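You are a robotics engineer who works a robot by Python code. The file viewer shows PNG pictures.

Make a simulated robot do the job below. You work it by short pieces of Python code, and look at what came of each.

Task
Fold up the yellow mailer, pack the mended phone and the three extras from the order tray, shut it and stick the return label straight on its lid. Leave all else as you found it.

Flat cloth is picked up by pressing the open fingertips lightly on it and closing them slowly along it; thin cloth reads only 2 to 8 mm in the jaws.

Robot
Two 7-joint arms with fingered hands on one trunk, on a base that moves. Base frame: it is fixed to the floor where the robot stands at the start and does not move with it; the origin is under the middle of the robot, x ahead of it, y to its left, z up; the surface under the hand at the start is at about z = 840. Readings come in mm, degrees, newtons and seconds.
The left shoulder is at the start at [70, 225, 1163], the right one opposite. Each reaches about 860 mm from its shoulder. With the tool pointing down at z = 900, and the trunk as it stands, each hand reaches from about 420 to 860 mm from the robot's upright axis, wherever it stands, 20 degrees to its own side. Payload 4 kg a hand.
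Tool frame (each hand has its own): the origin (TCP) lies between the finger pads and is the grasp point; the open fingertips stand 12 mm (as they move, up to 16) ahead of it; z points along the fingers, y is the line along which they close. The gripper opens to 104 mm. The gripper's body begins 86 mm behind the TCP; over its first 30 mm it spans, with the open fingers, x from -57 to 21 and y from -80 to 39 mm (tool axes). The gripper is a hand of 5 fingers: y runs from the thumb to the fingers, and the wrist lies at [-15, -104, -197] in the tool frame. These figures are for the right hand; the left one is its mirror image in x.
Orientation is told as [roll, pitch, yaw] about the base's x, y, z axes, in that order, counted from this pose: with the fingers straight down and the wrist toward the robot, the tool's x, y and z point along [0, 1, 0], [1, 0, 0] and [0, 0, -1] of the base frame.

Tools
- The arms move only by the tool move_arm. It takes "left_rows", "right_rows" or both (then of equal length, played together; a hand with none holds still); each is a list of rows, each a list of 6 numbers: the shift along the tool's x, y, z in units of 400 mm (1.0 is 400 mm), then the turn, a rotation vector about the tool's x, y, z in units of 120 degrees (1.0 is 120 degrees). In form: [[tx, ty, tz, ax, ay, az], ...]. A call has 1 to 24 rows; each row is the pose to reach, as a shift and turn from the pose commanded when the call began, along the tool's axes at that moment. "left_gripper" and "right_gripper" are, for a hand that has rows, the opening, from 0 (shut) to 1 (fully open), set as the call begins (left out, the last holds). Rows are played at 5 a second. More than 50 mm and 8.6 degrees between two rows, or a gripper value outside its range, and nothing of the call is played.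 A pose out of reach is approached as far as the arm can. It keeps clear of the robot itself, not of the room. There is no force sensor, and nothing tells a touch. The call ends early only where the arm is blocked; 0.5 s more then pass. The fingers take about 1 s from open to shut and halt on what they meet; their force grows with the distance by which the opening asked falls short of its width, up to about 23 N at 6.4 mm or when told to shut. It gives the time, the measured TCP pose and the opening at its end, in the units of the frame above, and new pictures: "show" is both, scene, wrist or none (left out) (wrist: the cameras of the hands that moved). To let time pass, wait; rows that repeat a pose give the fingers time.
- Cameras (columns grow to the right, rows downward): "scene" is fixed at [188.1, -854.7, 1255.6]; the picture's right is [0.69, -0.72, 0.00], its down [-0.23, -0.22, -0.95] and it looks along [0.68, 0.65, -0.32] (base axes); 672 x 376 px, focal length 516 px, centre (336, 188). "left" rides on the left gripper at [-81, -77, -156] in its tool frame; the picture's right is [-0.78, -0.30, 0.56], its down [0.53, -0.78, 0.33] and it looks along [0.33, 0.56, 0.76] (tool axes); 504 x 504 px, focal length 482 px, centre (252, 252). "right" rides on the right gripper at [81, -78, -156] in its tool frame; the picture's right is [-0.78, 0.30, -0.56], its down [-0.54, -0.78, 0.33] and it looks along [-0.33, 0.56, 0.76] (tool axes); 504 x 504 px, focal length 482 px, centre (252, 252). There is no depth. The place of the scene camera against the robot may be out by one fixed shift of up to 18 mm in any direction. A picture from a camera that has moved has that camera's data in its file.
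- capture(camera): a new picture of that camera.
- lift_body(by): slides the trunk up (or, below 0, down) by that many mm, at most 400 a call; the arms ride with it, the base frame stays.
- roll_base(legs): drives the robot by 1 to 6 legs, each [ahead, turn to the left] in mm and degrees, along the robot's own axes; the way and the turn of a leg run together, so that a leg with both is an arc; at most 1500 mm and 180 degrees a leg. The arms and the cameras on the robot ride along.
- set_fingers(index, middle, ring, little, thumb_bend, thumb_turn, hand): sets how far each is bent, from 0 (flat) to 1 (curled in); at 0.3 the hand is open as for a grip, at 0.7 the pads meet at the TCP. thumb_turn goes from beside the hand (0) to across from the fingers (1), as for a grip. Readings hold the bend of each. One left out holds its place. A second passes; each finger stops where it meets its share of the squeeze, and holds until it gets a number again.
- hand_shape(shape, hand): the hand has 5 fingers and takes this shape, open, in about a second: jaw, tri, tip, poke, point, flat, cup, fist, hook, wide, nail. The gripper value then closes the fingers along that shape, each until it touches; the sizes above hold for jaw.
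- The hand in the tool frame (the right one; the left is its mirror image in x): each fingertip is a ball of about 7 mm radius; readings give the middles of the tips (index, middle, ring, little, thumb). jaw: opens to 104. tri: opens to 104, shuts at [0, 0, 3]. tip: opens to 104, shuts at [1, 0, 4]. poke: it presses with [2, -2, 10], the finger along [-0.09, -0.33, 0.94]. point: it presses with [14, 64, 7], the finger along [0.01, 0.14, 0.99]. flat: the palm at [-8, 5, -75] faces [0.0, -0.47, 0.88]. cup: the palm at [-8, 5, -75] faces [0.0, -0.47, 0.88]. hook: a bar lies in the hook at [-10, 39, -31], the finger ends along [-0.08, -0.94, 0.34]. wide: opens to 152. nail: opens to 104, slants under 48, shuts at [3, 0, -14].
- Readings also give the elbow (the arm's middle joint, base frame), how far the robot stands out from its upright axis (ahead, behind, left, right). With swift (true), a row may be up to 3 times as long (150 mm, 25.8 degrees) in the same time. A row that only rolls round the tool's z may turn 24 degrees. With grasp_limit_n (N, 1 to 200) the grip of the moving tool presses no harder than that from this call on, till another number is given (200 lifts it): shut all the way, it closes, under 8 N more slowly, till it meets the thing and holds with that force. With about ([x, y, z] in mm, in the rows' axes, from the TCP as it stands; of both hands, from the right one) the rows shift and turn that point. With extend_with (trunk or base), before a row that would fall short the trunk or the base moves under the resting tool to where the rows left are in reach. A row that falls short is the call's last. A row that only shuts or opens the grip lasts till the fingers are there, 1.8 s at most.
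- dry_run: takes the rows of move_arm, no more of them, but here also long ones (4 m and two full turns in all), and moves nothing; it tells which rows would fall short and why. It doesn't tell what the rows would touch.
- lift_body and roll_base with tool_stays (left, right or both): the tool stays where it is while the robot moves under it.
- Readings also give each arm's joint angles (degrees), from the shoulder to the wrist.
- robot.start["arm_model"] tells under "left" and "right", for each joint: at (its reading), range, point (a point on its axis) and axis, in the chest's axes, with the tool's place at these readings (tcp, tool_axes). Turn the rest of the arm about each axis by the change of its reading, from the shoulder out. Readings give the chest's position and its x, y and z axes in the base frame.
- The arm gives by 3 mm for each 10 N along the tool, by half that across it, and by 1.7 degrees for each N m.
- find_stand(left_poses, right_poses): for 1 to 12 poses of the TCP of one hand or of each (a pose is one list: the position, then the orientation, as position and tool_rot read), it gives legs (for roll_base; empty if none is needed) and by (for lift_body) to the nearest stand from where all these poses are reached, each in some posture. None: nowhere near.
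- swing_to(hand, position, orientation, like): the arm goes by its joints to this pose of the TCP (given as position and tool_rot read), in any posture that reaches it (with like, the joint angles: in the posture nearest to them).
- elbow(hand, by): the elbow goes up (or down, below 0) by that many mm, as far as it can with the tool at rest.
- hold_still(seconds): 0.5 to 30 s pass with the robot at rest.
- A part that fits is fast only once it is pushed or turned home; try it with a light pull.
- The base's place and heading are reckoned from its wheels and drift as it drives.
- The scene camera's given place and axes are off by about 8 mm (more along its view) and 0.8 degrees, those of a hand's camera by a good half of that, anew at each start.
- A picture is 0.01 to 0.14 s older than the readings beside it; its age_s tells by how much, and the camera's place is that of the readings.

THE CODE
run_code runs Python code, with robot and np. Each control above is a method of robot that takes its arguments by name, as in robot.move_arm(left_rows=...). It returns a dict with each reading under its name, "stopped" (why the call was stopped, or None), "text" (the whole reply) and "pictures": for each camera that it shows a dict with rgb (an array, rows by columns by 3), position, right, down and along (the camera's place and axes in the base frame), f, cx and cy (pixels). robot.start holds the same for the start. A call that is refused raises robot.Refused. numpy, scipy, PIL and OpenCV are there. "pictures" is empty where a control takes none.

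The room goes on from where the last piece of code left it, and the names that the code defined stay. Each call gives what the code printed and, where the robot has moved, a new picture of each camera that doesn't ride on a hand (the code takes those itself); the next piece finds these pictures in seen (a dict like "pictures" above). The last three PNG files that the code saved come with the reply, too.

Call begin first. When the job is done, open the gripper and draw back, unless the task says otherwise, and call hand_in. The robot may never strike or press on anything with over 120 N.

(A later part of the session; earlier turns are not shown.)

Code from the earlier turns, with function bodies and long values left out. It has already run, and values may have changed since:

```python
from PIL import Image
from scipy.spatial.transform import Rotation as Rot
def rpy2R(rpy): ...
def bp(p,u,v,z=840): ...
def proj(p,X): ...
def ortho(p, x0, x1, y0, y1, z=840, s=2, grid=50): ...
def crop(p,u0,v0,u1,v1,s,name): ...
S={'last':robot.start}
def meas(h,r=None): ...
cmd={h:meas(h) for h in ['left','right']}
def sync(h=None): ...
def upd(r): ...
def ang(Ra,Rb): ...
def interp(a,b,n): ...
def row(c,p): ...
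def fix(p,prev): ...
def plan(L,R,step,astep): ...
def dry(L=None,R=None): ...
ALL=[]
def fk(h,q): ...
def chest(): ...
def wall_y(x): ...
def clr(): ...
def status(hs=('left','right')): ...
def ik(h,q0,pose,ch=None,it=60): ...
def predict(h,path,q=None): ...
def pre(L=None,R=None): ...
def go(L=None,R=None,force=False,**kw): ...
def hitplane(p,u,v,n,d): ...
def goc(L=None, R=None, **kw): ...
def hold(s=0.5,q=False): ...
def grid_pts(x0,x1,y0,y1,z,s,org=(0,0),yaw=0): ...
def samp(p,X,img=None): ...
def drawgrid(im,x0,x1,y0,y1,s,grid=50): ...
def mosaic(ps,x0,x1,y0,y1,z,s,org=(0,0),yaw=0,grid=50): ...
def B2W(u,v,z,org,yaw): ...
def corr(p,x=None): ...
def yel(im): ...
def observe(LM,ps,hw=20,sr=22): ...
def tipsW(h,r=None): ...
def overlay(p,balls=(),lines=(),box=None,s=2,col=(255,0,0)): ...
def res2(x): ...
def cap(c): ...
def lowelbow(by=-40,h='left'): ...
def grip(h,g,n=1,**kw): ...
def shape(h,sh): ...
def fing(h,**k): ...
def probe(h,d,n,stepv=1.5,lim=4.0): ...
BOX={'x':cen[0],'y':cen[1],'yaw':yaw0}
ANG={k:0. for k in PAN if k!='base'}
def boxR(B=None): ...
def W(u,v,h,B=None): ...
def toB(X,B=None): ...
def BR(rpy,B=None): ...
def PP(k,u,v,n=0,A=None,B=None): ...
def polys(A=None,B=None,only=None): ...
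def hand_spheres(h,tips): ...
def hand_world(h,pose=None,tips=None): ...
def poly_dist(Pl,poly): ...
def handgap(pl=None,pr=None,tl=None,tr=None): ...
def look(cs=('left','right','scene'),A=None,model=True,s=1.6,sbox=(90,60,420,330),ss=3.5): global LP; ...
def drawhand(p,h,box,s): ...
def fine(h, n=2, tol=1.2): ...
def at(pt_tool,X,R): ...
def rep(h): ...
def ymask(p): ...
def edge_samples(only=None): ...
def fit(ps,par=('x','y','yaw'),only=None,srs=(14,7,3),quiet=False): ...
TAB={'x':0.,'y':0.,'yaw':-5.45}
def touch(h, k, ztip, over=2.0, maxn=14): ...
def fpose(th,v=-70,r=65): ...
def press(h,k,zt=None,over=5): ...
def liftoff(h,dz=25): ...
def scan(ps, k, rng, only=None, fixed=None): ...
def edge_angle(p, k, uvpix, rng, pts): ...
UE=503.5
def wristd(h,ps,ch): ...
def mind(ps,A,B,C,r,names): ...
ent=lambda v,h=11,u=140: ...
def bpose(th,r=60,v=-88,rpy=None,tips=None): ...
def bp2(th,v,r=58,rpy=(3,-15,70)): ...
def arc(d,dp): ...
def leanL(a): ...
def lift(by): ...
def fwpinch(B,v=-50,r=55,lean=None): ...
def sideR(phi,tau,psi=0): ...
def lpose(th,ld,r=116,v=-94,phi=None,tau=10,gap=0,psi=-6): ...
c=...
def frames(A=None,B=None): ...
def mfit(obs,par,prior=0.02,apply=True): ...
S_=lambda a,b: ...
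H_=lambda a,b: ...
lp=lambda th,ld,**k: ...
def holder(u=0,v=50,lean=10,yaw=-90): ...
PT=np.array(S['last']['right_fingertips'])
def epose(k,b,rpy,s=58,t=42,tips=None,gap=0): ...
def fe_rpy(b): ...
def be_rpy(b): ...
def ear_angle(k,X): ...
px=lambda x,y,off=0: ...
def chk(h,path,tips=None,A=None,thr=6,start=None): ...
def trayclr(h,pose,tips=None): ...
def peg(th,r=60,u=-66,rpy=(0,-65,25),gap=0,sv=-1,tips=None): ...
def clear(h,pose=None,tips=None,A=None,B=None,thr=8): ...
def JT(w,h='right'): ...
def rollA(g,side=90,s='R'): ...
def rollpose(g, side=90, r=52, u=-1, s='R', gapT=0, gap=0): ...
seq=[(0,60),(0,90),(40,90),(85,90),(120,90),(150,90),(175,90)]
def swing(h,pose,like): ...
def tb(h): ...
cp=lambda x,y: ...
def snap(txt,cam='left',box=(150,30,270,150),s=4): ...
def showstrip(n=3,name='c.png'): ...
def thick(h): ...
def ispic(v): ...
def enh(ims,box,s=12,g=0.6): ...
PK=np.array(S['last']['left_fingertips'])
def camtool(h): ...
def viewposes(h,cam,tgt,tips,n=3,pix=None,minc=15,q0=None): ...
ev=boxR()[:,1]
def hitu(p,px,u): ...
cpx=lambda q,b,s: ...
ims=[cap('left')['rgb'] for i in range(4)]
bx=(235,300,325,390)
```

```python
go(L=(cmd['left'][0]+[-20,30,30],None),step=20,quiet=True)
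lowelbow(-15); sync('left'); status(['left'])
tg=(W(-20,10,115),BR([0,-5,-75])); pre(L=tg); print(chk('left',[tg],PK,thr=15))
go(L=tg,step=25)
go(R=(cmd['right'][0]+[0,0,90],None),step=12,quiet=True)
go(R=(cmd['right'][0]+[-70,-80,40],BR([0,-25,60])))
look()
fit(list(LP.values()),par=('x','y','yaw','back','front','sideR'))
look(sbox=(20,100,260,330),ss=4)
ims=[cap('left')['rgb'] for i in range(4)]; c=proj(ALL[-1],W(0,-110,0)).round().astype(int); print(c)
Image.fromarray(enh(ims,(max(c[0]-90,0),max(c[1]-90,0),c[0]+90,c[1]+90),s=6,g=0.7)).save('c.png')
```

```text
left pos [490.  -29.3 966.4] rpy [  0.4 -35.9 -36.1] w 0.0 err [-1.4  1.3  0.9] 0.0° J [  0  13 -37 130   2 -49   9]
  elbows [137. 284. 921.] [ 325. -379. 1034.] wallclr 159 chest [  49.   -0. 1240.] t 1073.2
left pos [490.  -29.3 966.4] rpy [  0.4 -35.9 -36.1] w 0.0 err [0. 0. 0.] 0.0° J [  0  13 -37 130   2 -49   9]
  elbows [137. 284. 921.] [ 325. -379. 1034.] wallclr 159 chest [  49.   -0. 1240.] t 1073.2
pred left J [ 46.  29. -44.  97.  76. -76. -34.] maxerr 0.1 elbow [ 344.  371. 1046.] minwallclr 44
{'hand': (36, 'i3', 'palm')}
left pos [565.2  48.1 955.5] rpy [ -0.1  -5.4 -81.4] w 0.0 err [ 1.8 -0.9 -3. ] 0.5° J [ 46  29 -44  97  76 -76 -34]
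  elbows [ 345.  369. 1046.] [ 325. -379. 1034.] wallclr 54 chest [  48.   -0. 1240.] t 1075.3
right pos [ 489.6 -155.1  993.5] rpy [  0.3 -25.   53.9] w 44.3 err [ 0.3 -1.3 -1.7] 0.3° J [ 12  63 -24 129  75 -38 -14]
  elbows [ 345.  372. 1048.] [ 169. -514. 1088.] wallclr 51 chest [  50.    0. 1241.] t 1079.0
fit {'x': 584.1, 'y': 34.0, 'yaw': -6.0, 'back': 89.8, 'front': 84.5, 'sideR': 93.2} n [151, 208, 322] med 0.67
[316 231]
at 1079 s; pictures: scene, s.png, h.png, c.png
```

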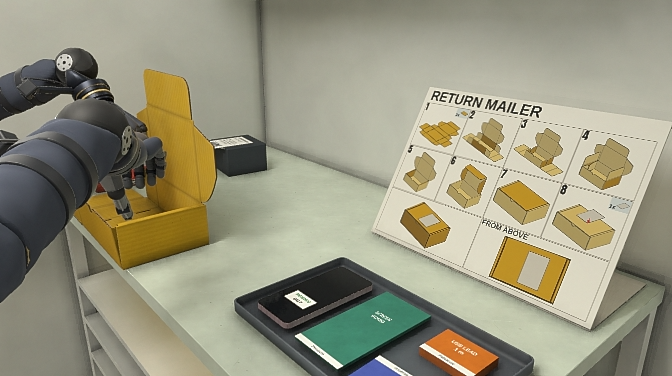

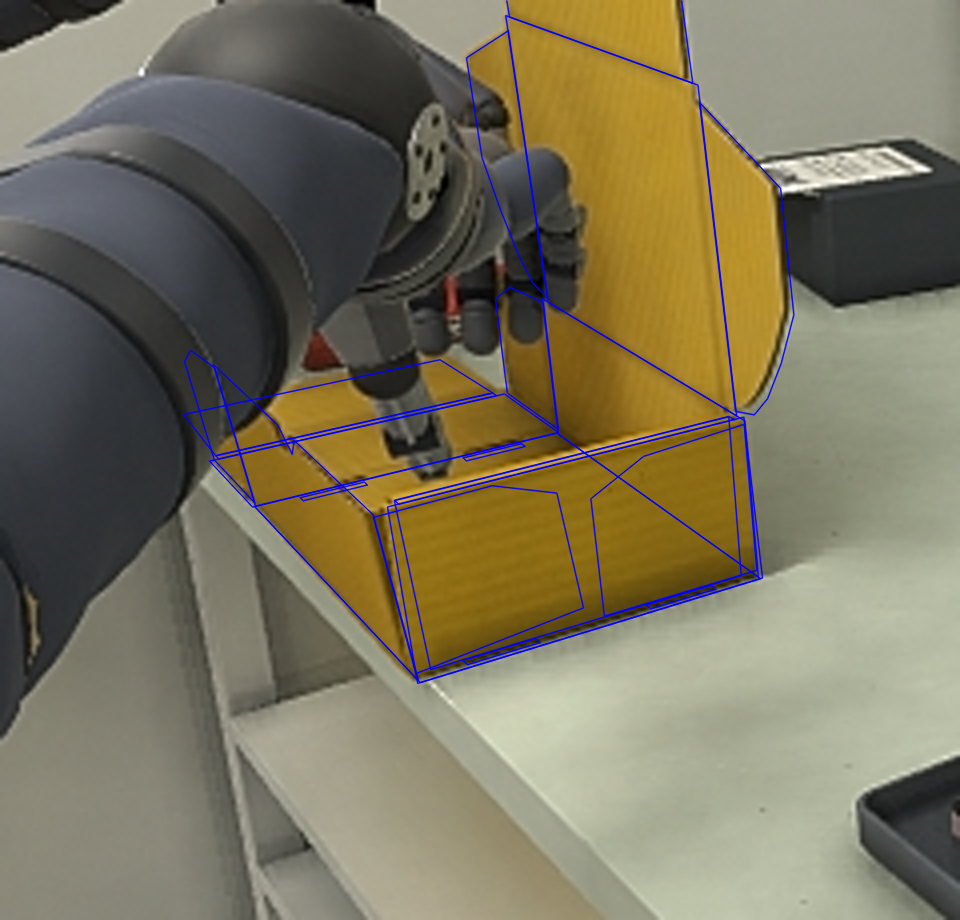

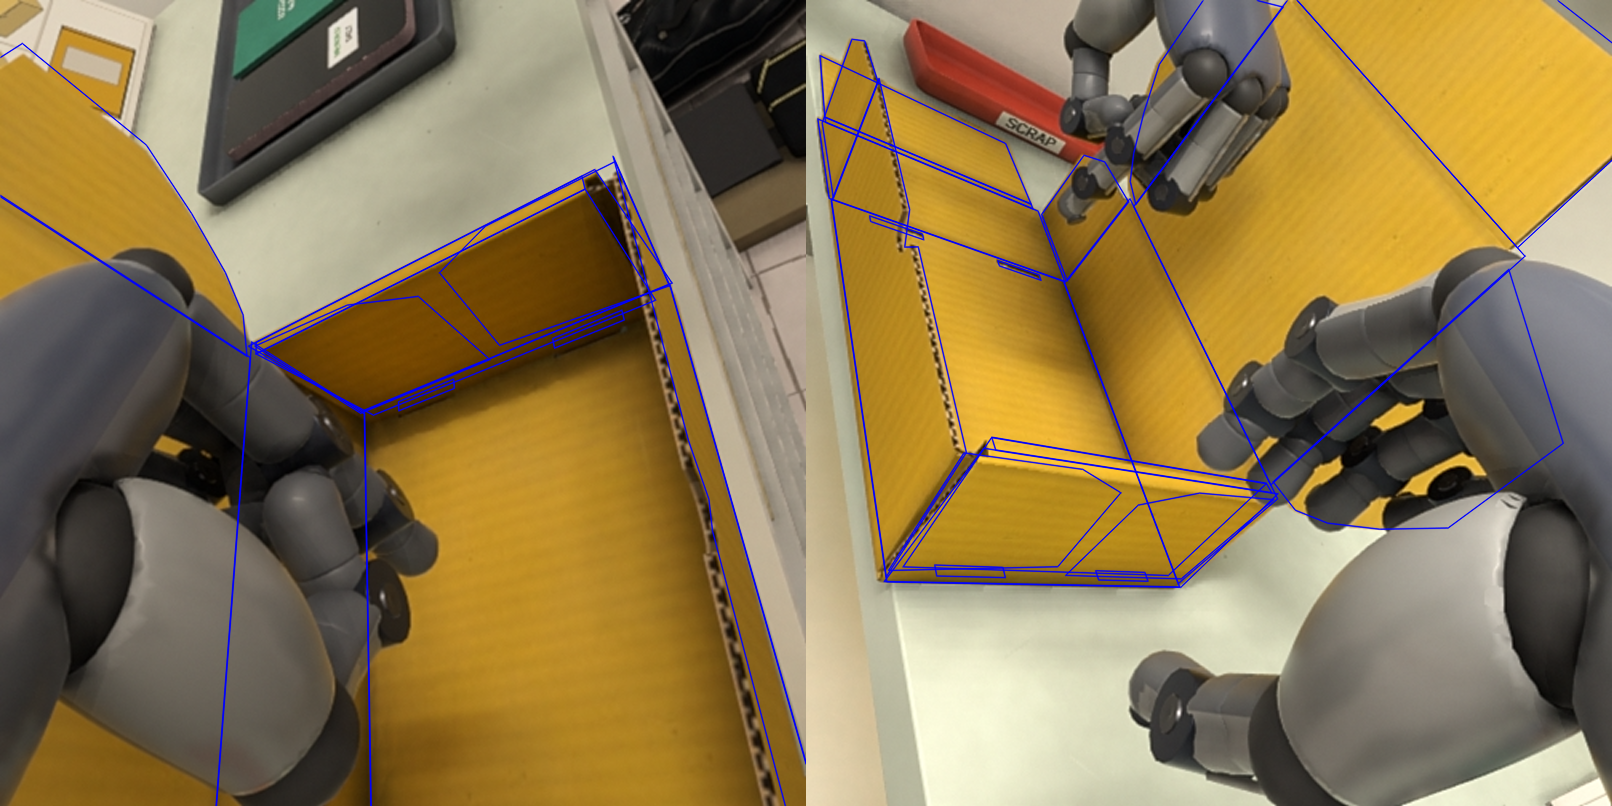

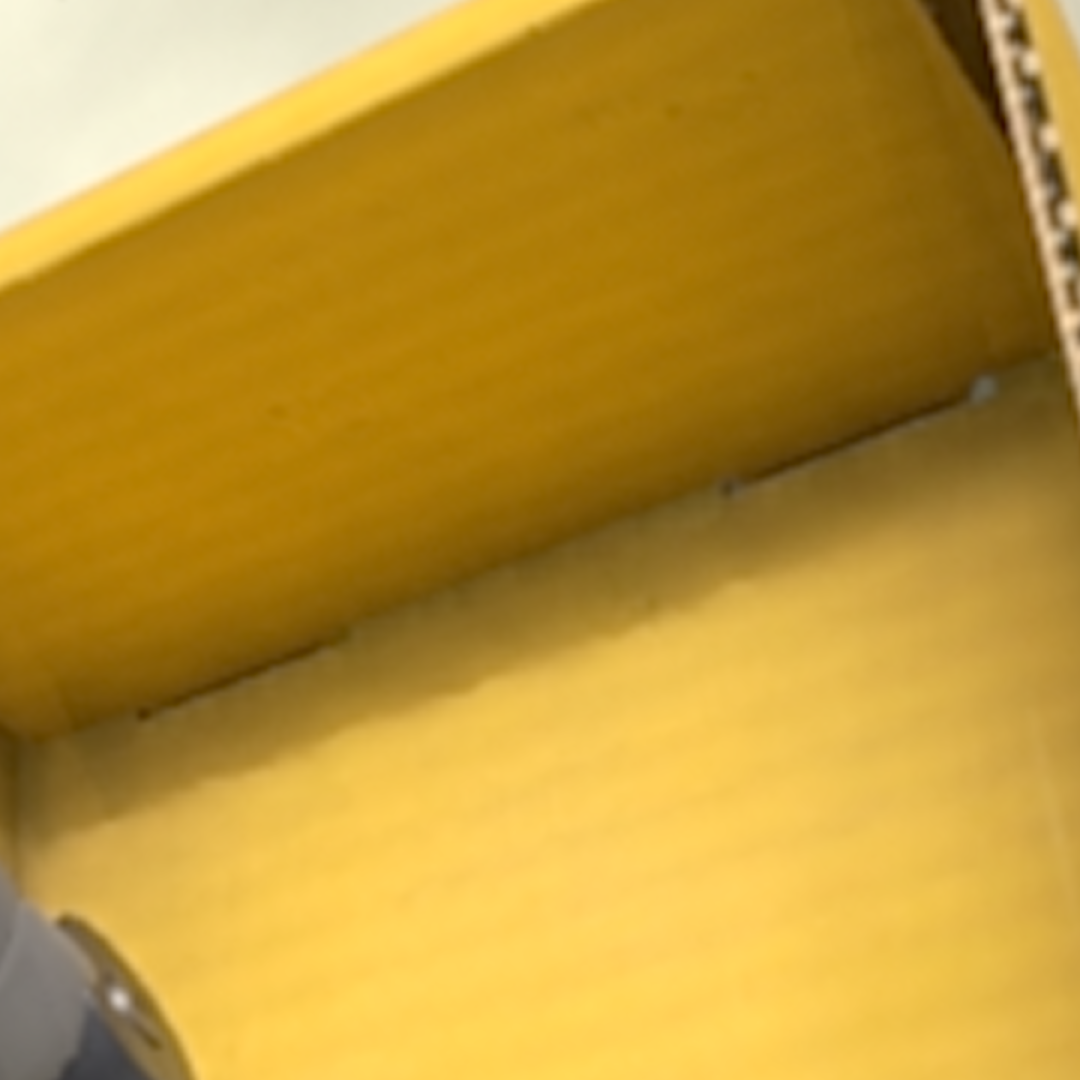

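```python
ANG['sideR']=90
print(toB(W(0,0,0),TAB),TAB)
def tabbox(u,v,yaw=0):
    X=W(u,v,0,TAB); return {'x':X[0],'y':X[1],'yaw':TAB['yaw']+yaw}
PTL=PT*[-1,1,1]
mir=lambda r:[-r[0],r[1],-r[2]]
B0=dict(BOX); A0=dict(ANG)
def evalseq(h,seq,q0,name):
    q=np.array(q0,float); mc=1e9; me=0; qs=[]
    for ps in seq:
        q,e,el,wr=ik(h,q,ps); me=max(me,e,ang(chest()[1]@fk(h,q)[1],ps[1])); mc=min(mc,wall_y(el[0])-el[1]-75,wall_y(wr[0])-wr[1]-55); qs.append(q.round().astype(int).tolist())
    print('  %-6s err %.1f wall %.0f'%(name,me,mc),qs[0],qs[-1],'el',el.round())
for tv in (-40,-70):
    BOX.update(tabbox(UE+52,tv)); print(tv,BOX)
    for q0 in ([30,22,-33,93,63,-80,-64],[-10,15,-20,110,0,30,0]):
        evalseq('left',[epose('feL',b,mir(fe_rpy(max(b,0))),tips=PTL) for b in range(-10,120,15)],q0,'feL')
        evalseq('left',[epose('beL',b,mir(be_rpy(max(b,0))),tips=PTL) for b in range(-10,120,15)],q0,'beL')
        evalseq('left',[peg(th,rpy=(0,-65,-30),sv=1,tips=PTL) for th in range(0,91,15)],q0,'peg')
        evalseq('left',[rollpose(g,sd,s='L')[0] for g,sd in seq],q0,'roll')
    evalseq('right',[at([0,0,3],W(0,-35,7),BR([0,0,90])@Rot.from_rotvec([0,np.radians(-10),0]).as_matrix())],[42,31,-50,94,75,-73,-43],'hold')
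BOX.update(B0)
```

```text
[578.18734835  89.34006154   0.        ] {'x': 0.0, 'y': 0.0, 'yaw': -5.45}
-40 {'x': np.float64(549.18975756416), 'y': np.float64(-92.57894029755991), 'yaw': -5.45}
  feL    err 0.0 wall 55 [-28, 23, -5, 122, 68, -30, -54] [19, 24, -24, 83, 99, -67, -79] el [239. 353. 960.]
  beL    err 18.2 wall 90 [58, 10, -20, 13, 93, -92, -112] [23, 16, -16, 74, 91, -73, -81] el [262. 310. 955.]
  peg    err 0.0 wall 187 [-16, -2, 8, 80, 127, -57, -132] [-22, -4, 1, 98, 120, -45, -124] el [ 14. 200. 929.]
  roll   err 0.1 wall 74 [28, 22, -11, 68, 110, -94, -86] [39, 17, -41, 87, 67, -84, -53] el [ 333.  307. 1001.]
  feL    err 0.1 wall -71 [-18, 49, -28, 122, 12, -8, 18] [69, 43, -111, 83, 7, 36, 52] el [ 357.  435. 1143.]
  beL    err 67.9 wall 88 [63, 9, -85, 2, -22, 92, 62] [56, 5, -9, 2, -92, 87, 62] el [ 405.  248. 1075.]
  peg    err 0.0 wall 82 [-11, 25, -28, 80, 3, 44, 14] [-16, 24, -28, 98, 2, 29, 11] el [ 55. 350. 942.]
  roll   err 0.1 wall -17 [52, 45, -72, 68, -21, 72, 72] [85, 27, -113, 87, -59, 37, 124] el [ 421.  358. 1207.]
  hold   err 0.0 wall 656 [34, 40, -48, 100, 71, -63, -49] [34, 40, -48, 100, 71, -63, -49] el [ 276. -426. 1032.]
-70 {'x': np.float64(546.3404454916414), 'y': np.float64(-122.44332411362751), 'yaw': -5.45}
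  feL    err 0.0 wall 60 [-27, 20, -9, 123, 59, -30, -49] [20, 23, -27, 84, 97, -64, -77] el [243. 344. 958.]
  beL    err 12.2 wall 120 [58, 8, -20, 13, 93, -90, -111] [23, 14, -18, 75, 88, -70, -79] el [263. 296. 951.]
  peg    err 0.0 wall 217 [-17, -4, 6, 81, 126, -55, -134] [-23, -7, -2, 98, 118, -43, -127] el [ 11. 184. 932.]
  roll   err 0.1 wall 96 [27, 20, -12, 71, 108, -91, -85] [40, 14, -43, 85, 65, -83, -51] el [ 339.  288. 1001.]
  feL    err 0.1 wall -60 [-17, 44, -30, 123, 11, -12, 15] [73, 38, -118, 84, 18, 33, 45] el [ 376.  415. 1153.]
  beL    err 70.4 wall 117 [63, 7, -87, 2, -20, 89, 62] [56, 2, -5, 2, -96, 85, 63] el [ 406.  231. 1074.]
  peg    err 0.0 wall 100 [-12, 22, -29, 81, 2, 42, 12] [-15, 20, -29, 98, 1, 27, 8] el [ 54. 329. 934.]
  roll   err 0.1 wall -11 [53, 43, -75, 71, -19, 67, 71] [89, 21, -119, 85, -53, 33, 123] el [ 435.  327. 1224.]
  hold   err 0.0 wall 686 [33, 44, -46, 101, 74, -62, -53] [33, 44, -46, 101, 74, -62, -53] el [ 263. -444. 1039.]
at 1079 s; pictures: none, as the robot has not moved
```

```python
sync('left'); sync('right')
tg=(np.array([470,90,1000.]),rpy2R([0,-15,-55])); pre(L=tg)
try: go(L=tg)
except RuntimeError as e: print(e)
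def wallpinch(B=None,u=-12,h=35,sv=-1): return (W(u,sv*114.5,h,B),BR([0,0,-sv*90],B))
ps=wallpinch(); up=(ps[0]+[0,0,75],ps[1])
print(chk('right',[up,ps],JT(45),thr=10))
go(R=up); fine('right'); go(R=ps,step=15); 
grip('right',0,n=4,grasp_limit_n=18); print(thick('right'),tb('right'))
B1=tabbox(UE+52,-68)
pre(R=wallpinch(B1))
go(R=wallpinch(B1),step=9,astep=2)
BOX.update(B1)
look()
fit(list(LP.values()),par=('x','y','yaw','back','front'))
look(sbox=(20,60,330,376),ss=3)
```

```text
pred left J [ 25.  47. -32. 134.  57. -64.   4.] maxerr 0.0 elbow [ 236.  458. 1037.] minwallclr -25
predicted wall clearance -25
{'hand': (25, 'm1', 'm1')}
right pos [559.4 -79.5 953.7] rpy [ 0.   0.1 83.7] w 44.3 err [-0.8 -0.9  0.2] 0.3° J [ 50  33 -50  97  80 -77 -36]
  elbows [ 341.  369. 1045.] [ 347. -390. 1073.] wallclr 54 chest [5.000e+01 1.000e+00 1.241e+03] t 1080.7
right pos [558.4 -77.5 877.2] rpy [-0.2  0.2 83.8] w 44.3 err [-1.8  1.1 -1.3] 0.3° J [ 44  31 -52  92  76 -70 -42]
  elbows [ 345.  367. 1047.] [ 326. -382. 1043.] wallclr 56 chest [  50.   -0. 1240.] t 1082.3
3.1 [[-20.0, -105.6, 29.6], [-0.6, -107.4, 29.3], [13.3, -106.6, 33.7], [-15.3, -124.6, 30.6]]
pred right J [ 35.  52. -43.  97.  91. -71. -59.] maxerr 0.0 elbow [ 251. -479. 1074.] 
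right pos [ 524.3 -233.6  880.3] rpy [-0.2  0.  84.3] w 2.9 err [ 0.6 -0.3  1.8] 0.3° J [ 34  52 -42  97  90 -71 -59]
  elbows [ 345.  367. 1047.] [ 249. -479. 1077.] wallclr 56 chest [  50.   -0. 1240.] t 1088.6
fit {'x': 560.4, 'y': -126.9, 'yaw': -12.7, 'back': 89.3, 'front': 85.0} n [30, 78, 240] med 0.79
at 1089 s; pictures: scene, s.png, h.png
```

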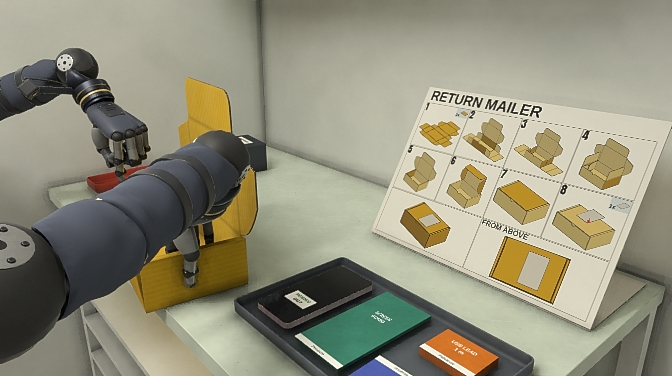

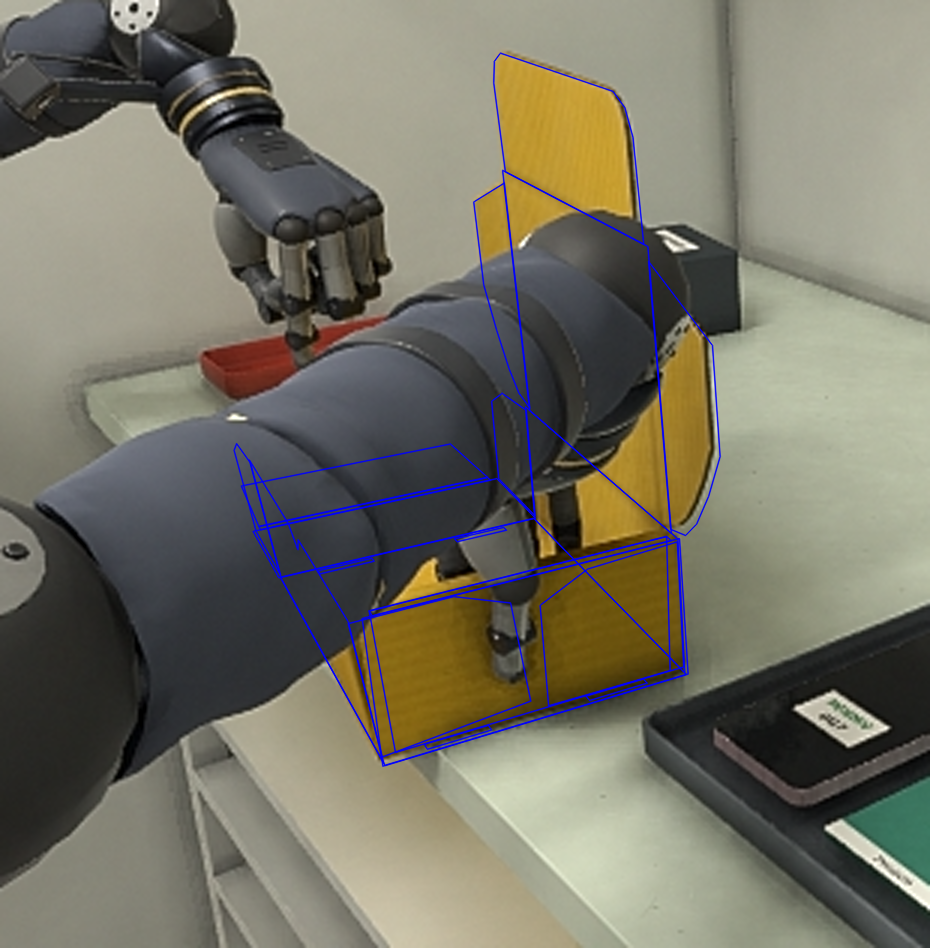

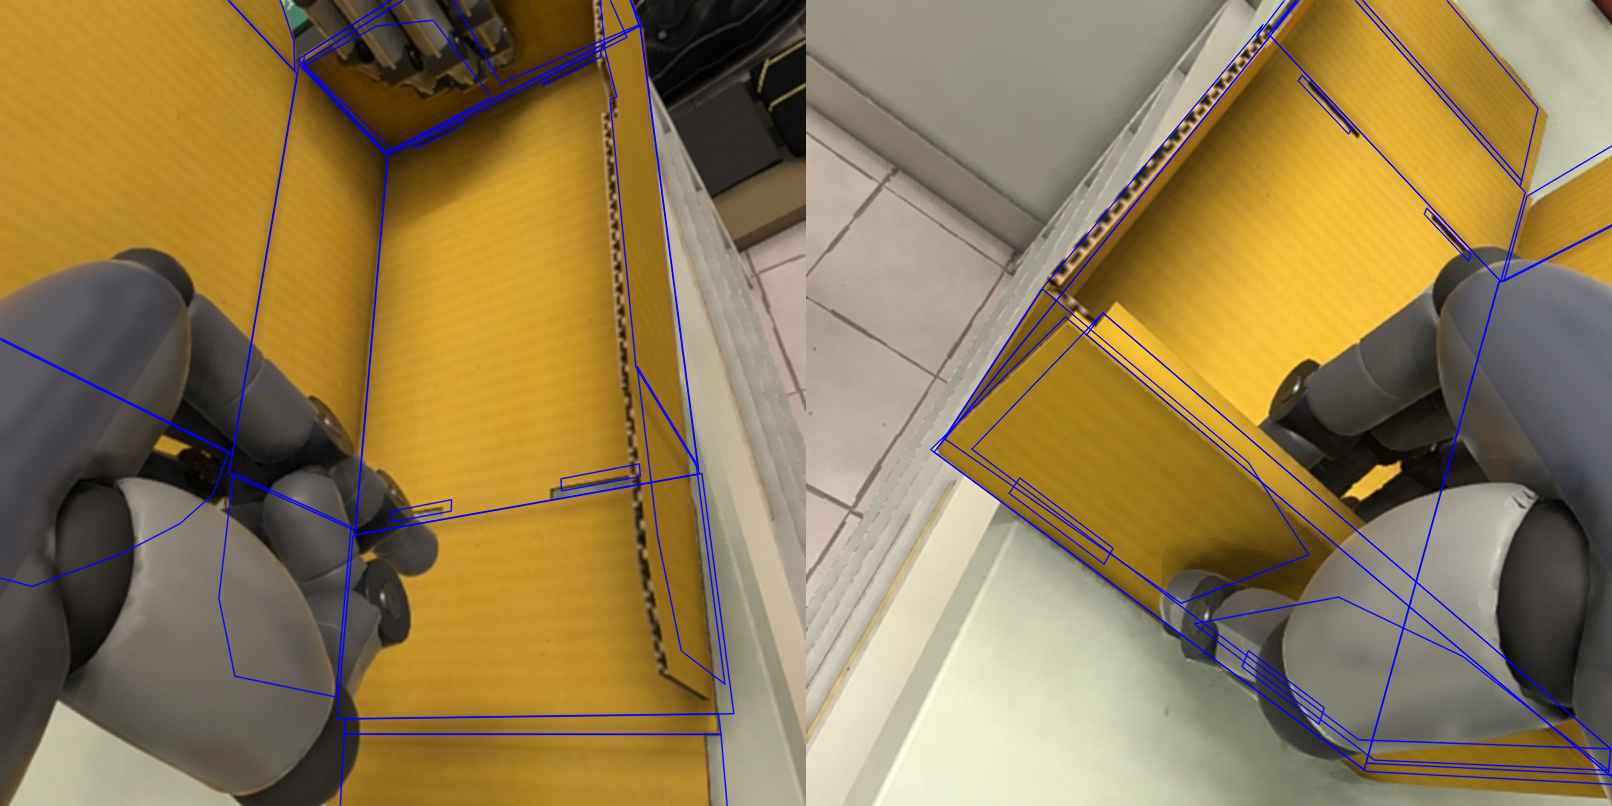

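```python
def turnabout(h,X,deg,shift=(0,0,0),**kw):
    Rz=Rot.from_rotvec([0,0,np.radians(deg)]).as_matrix(); p,R=cmd[h]
    return go(**{h[0].upper():(X+Rz@(p-X)+np.array(shift),Rz@R)},**kw)
def movebox(X,deg,shift=(0,0,0)):
    Rz=Rot.from_rotvec([0,0,np.radians(deg)]).as_matrix(); c=X+Rz@(W(0,0,0)-X)+np.array(shift); BOX.update(x=c[0],y=c[1],yaw=BOX['yaw']+deg)
grip('right',0,n=2,grasp_limit_n=200)
X=cmd['right'][0].copy()
turnabout('right',X,12,astep=1.2,step=3); movebox(X,5)
look()
fit(list(LP.values()),par=('x','y','yaw'))
print('edge u',UE-toB(W(0,0,0),TAB)[0],UE-toB(W(0,180,0),TAB)[0],toB(W(0,0,0),TAB))
look(sbox=(20,60,330,376),ss=3)
```

```text
right pos [ 522.5 -232.5  880.1] rpy [ 0.1  0.3 96.1] w 0.4 err [-1.2  0.8  1.6] 0.6° J [ 38  49 -44  92  93 -79 -70]
  elbows [ 345.  367. 1047.] [ 268. -465. 1070.] wallclr 56 chest [  49.   -0. 1240.] t 1092.1
fit {'x': 535.0, 'y': -126.1, 'yaw': -1.9} n [19, 76, 231] med 1.36
edge u -41.070641342134195 -29.783980416946406 [544.57064134 -74.68194694   0.        ]
at 1092 s; pictures: scene, s.png, h.png
```

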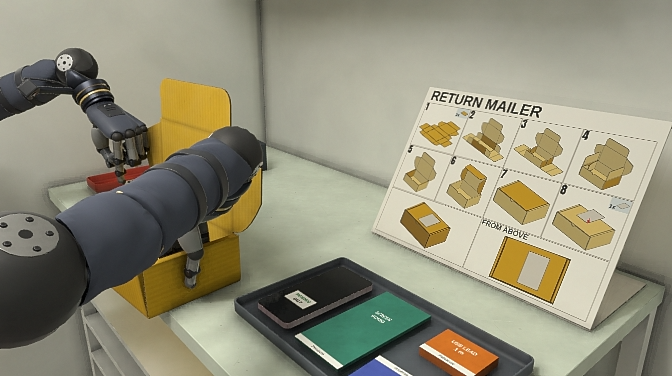

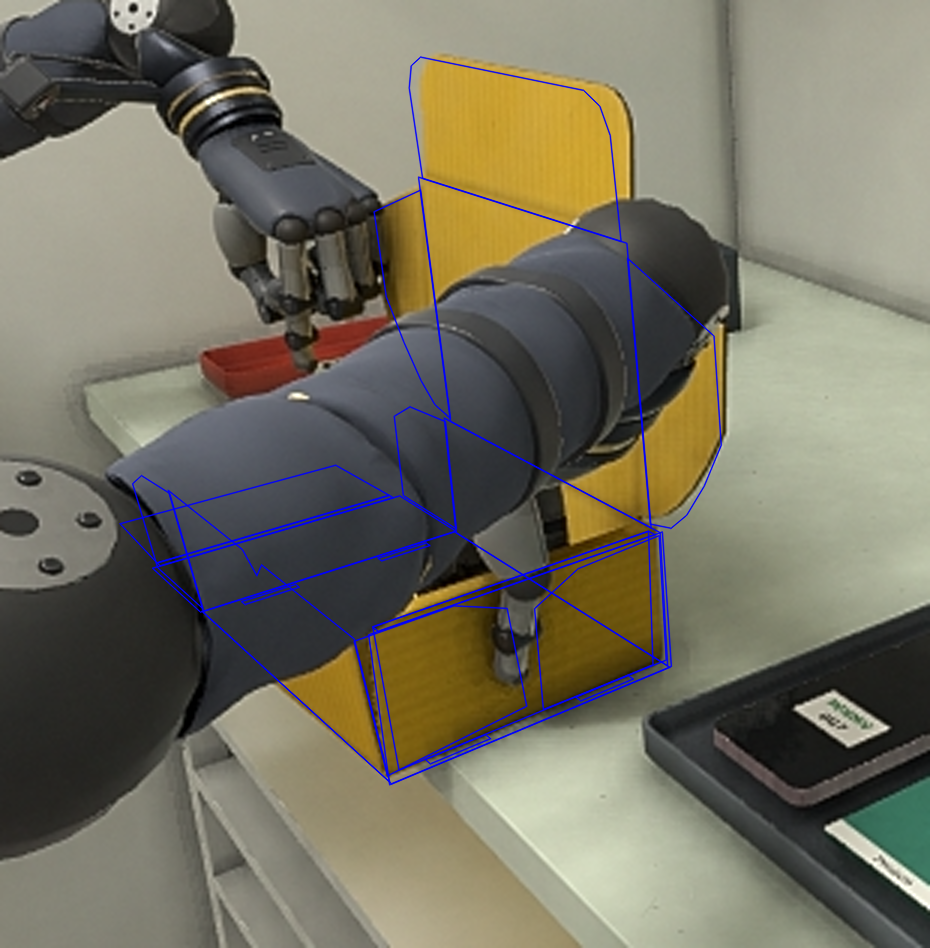

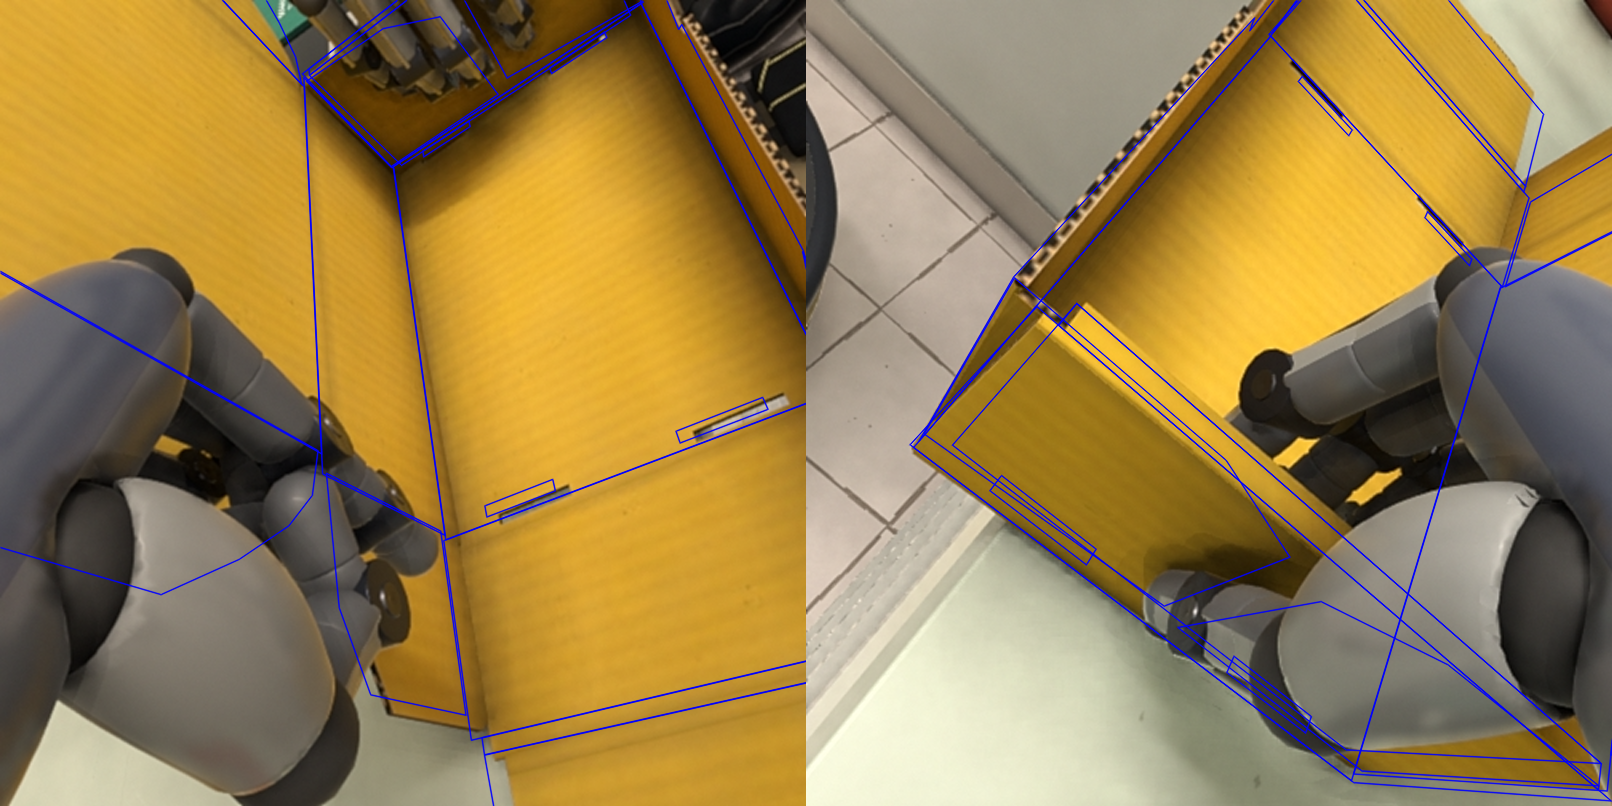

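```python
sync('left')
tg=(cmd['left'][0]+[-30,0,0],None); pre(L=tg)
go(L=tg,step=10)
lowelbow(-50); sync('left'); status(['left'])
X=cmd['right'][0].copy()
turnabout('right',X,-5.5,shift=boxR(TAB)[:,0]*3,astep=1.2,step=3); movebox(X,-3.5,boxR(TAB)[:,0]*3)
look()
fit(list(LP.values()),par=('x','y','yaw','back','lid','front'))
print('edge u',UE-toB(W(0,0,0),TAB)[0],UE-toB(W(0,180,0),TAB)[0],toB(W(0,0,0),TAB))
look(sbox=(20,60,330,376),ss=3)
```

```text
pred left J [ 43.  31. -44. 104.  75. -75. -30.] maxerr 0.0 elbow [ 330.  382. 1039.] minwallclr 42
left pos [535.   47.4 958.3] rpy [  0.1  -5.3 -81.2] w 0.0 err [0.5 0.9 1.4] 0.1° J [ 43  31 -44 104  75 -75 -30]
  elbows [ 331.  380. 1042.] [ 271. -468. 1073.] wallclr 44 chest [  50.   -0. 1240.] t 1093.1
left pos [535.3  47.2 957.9] rpy [ -0.2  -5.5 -81.3] w 0.0 err [0.8 0.7 1. ] 0.3° J [ 33  19 -27 104  64 -90 -36]
  elbows [308. 320. 990.] [ 271. -468. 1073.] wallclr 106 chest [  48.   -0. 1242.] t 1094.0
left pos [535.3  47.2 957.9] rpy [ -0.2  -5.5 -81.3] w 0.0 err [0. 0. 0.] 0.0° J [ 33  19 -27 104  64 -90 -36]
  elbows [308. 320. 990.] [ 271. -468. 1073.] wallclr 106 chest [  48.   -0. 1242.] t 1094.0
right pos [ 525.8 -232.9  878.8] rpy [ 0.2  0.1 90.9] w 0.3 err [-0.9  0.7  0.3] 0.3° J [ 36  50 -43  93  92 -76 -66]
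  elbows [309. 322. 990.] [ 263. -472. 1073.] wallclr 104 chest [  48.    0. 1242.] t 1095.5
fit {'x': 548.3, 'y': -126.3, 'yaw': -5.4, 'back': 91.8, 'lid': -2.8, 'front': 83.8} n [131, 89, 239] med 0.72
edge u -54.31316857849197 -54.17602804623937 [557.81316858 -73.66760263   0.        ]
at 1095 s; pictures: scene, s.png, h.png
```

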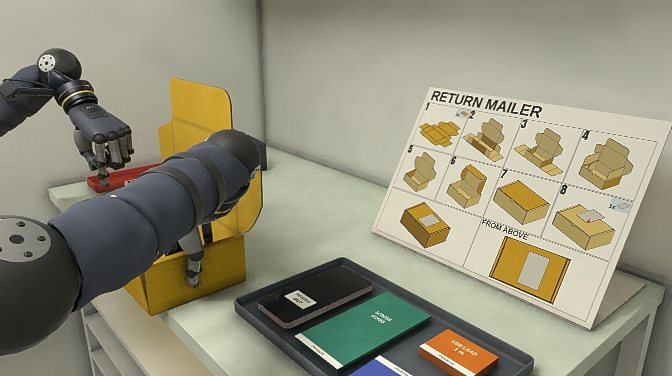

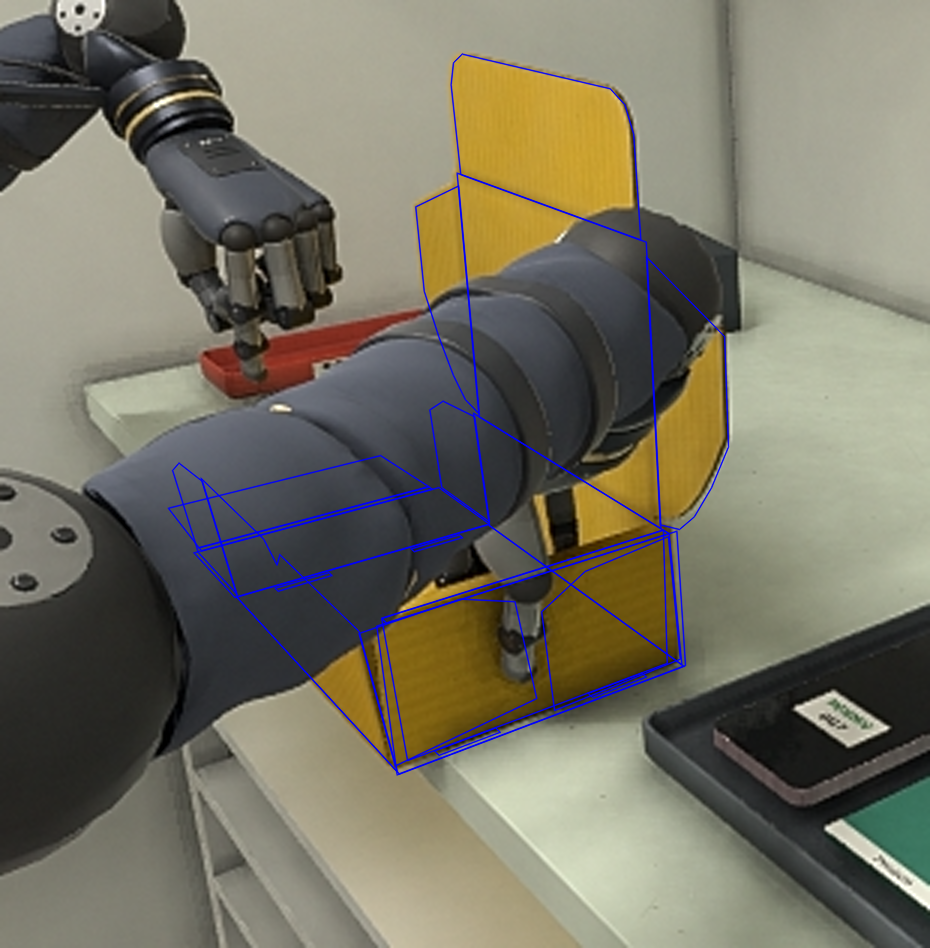

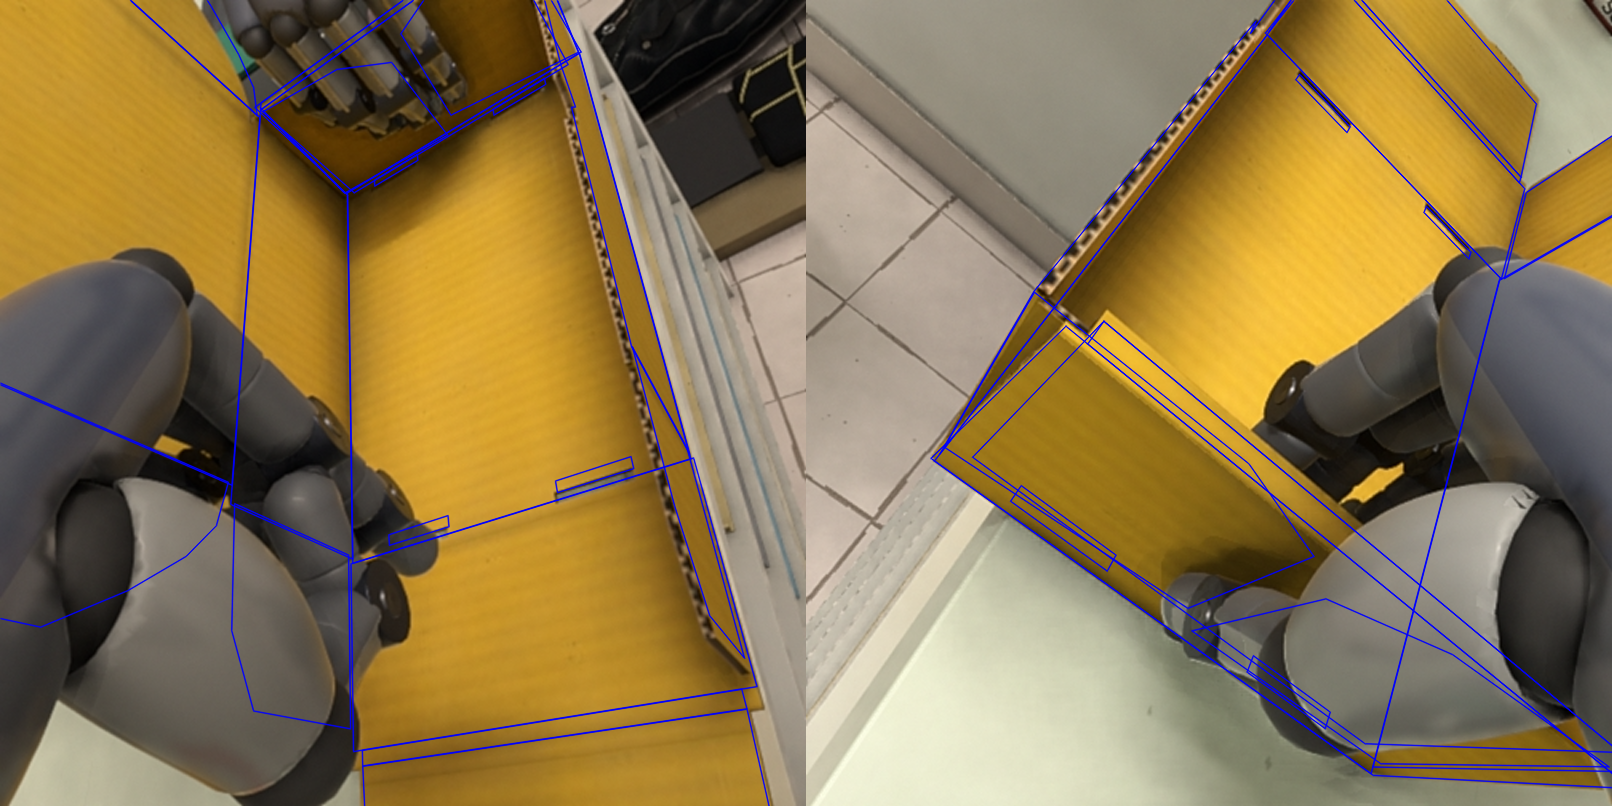

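```python
grip('right',45/104,n=4); sync('right')
go(R=(cmd['right'][0]+[0,0,75],None),step=12,quiet=True)
go(R=(cmd['right'][0]+[-5,50,10],None),quiet=True)
shape('right','tip'); grip('right',0.72,n=4); RT=np.array(S['last']['right_fingertips']); print(RT)
shape('left','point'); hold(1.5,True); PTL=np.array(S['last']['left_fingertips']); print(PTL)
look(); ANG['back']=90; ANG['lid']=1
fit(list(LP.values()),par=('x','y','yaw','back','lid','front'))
def holderR(u=0,v=-35,lean=10,yaw=90,h=7): return at([0,0,3],W(u,v,h),BR([0,0,yaw])@Rot.from_rotvec([0,-np.radians(lean),0]).as_matrix())
for v in (-30,-38,-45):
    ps=holderR(v=v); print(v,clear('right',ps,RT,thr=15),[toB(ps[0]+ps[1]@RT[i]).round() for i in (0,4)])
    print('   gaps',[handgap(rollpose(g,s='L')[0],ps,JT(rollpose(g,s='L')[1],'left'),RT)[0] for g in (100,120,135,150)],[clear('right',ps,RT,rollA(g,s='L'),thr=40).get('inL') for g in (90,110,130)])
look(sbox=(20,60,330,376),ss=3)
```

```text
[[ -0.9  43.8   2.8]
 [ -9.3  -3.9 -47.1]
 [-24.4  -7.  -54.6]
 [-36.4  -9.3 -60.4]
 [ -0.1 -46.7   3.2]]
[[-14.5  62.1   0.5]
 [  9.   -7.4 -58.1]
 [ 25.3  -8.8 -62.4]
 [ 37.  -10.4 -66.2]
 [-18.5  30.9 -26.6]]
fit {'x': 549.2, 'y': -124.4, 'yaw': -5.4, 'back': 90.9, 'lid': -2.0, 'front': 85.6} n [143, 131, 233] med 0.71
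-30 {'base': ('t3', -1.2), 'feR': ('t1', 12.1), 'spR': ('t1', 12.2), 'inR': ('t1', 9.4), 'table': ('t3', 1.8)} [array([ 1., 14.,  7.]), array([  0., -77.,   7.])]
   gaps [31, 25, 21, 24] [('i1', 17.4), ('i1', 7.6), ('i2', 21.5)]
-38 {'base': ('t3', -1.2), 'feR': ('t1', 4.1), 'beR': ('t2', 9.2), 'sideR': ('t1', 7.1), 'spR': ('t1', 4.3), 'inR': ('t1', 1.4), 'table': ('t3', 1.8)} [array([1., 6., 7.]), array([  0., -85.,   7.])]
   gaps [37, 32, 28, 31] [('i1', 23.6), ('i1', 15.5), ('i2', 29.5)]
-45 {'base': ('t3', -1.2), 'feR': ('t1', -2.9), 'beR': ('t2', 3.1), 'sideR': ('t1', 0.1), 'spR': ('t1', -2.6), 'inR': ('t1', -5.6), 'table': ('t3', 1.8)} [array([ 1., -1.,  7.]), array([  0., -92.,   7.])]
   gaps [43, 38, 35, 38] [('i1', 29.6), ('i1', 22.5), ('i2', 36.4)]
at 1106 s; pictures: scene, s.png, h.png
```

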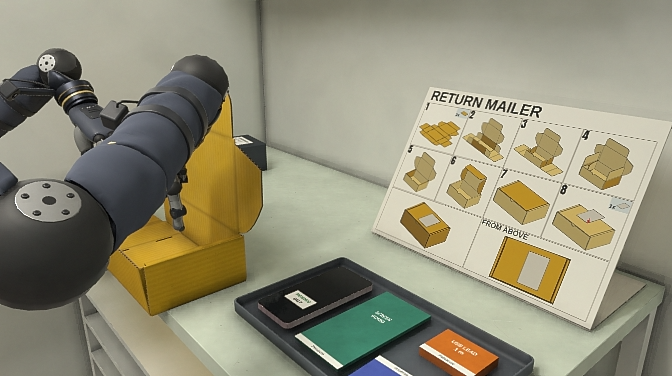

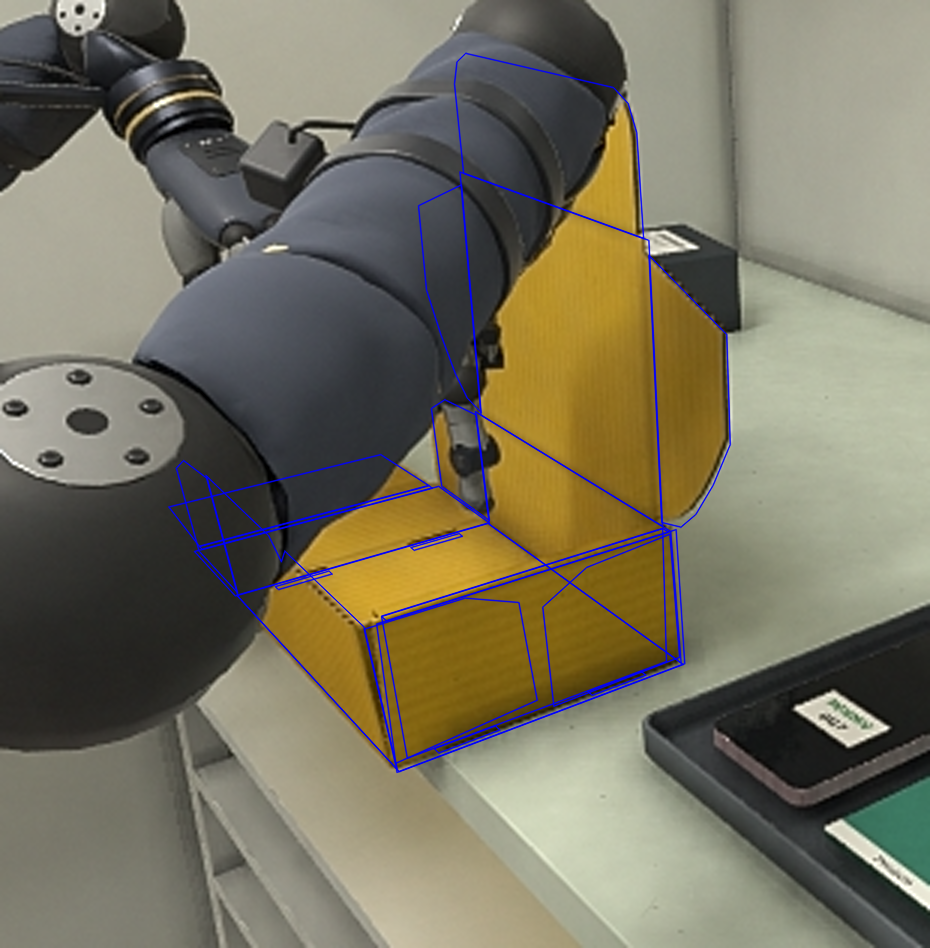

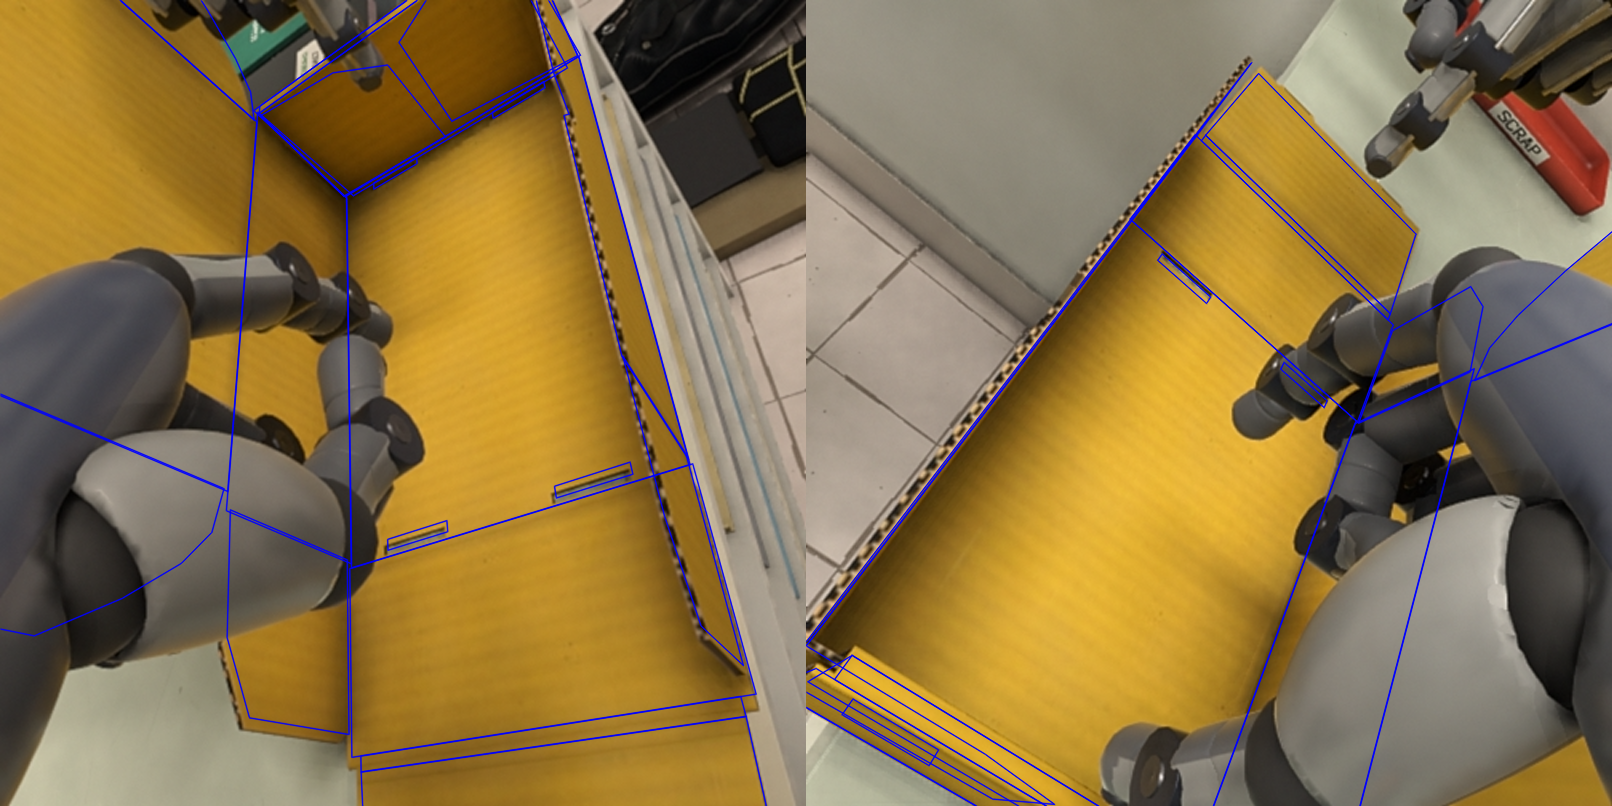

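```python
BOX['y']+=1
sync('right')
ps=holderR(v=-32); path=[(ps[0]+[0,0,95],ps[1]),(ps[0]+[0,0,9],ps[1])]
print(chk('right',path,RT,thr=10))
go(R=path[0]); fine('right'); go(R=path[1],step=15,quiet=True); press('right',0,over=7)
sync('left')
fl=lambda b:epose('feL',b,mir(fe_rpy(max(b,0))),tips=PTL)
a=fl(-10)
path=[(cmd['left'][0]+[-50,20,10],rpy2R([0,-20,-60])),(a[0]+[-25,0,75],a[1]),(a[0]+[-20,0,10],a[1]),a]
print(chk('left',path,PTL,thr=12)); pre(L=path)
cm=cmd['left']; cmd['left']=a
for b in (0,30,60,90,118): print(b,clear('left',fl(b),PTL,{'feL':b}),handgap(fl(b),None,PTL,None))
cmd['left']=cm
```

```text
{'hand': (67, 'i2', 'i1'), 'spR': ('t1', 7.4), 'inR': ('t1', 7.4), 'base': ('t3', 7.8)}
right pos [ 542.7 -155.5  947. ] rpy [-10.    0.3  84.6] w 74.4 err [-3.  -0.3 -1.5] 0.3° J [ 42  47 -45 108  79 -71 -44]
  elbows [310. 321. 987.] [ 286. -455. 1074.] wallclr 105 chest [  48.    0. 1241.] t 1106.5
early contact
right tips box [[2.0, 0.1, 6.7], [4.3, -66.7, 8.2]] tool [0.0, 31.5, 4.0] [-2.6, -35.3, 2.7] lag [ 1.8  0.4 11.5]
{'hand': (98, 'i3', 'palm'), 'feL': ('i3', 10.9)}
pred left J [-25.  23. -12. 123.  56. -27. -43.] maxerr 0.1 elbow [  6. 351. 956.] minwallclr 87
0 {'feL': ('i3', 1.0)} (159, 'i3', 'i1')
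30 {'feL': ('i3', 1.0)} (144, 'i3', 'i1')
60 {'feL': ('i3', 1.0)} (121, 'i3', 'i1')
90 {'feL': ('i3', 1.0)} (91, 'i3', 'i1')
118 {'feL': ('i3', 1.0)} (64, 'i3', 'i1')
at 1113 s; pictures: scene
```

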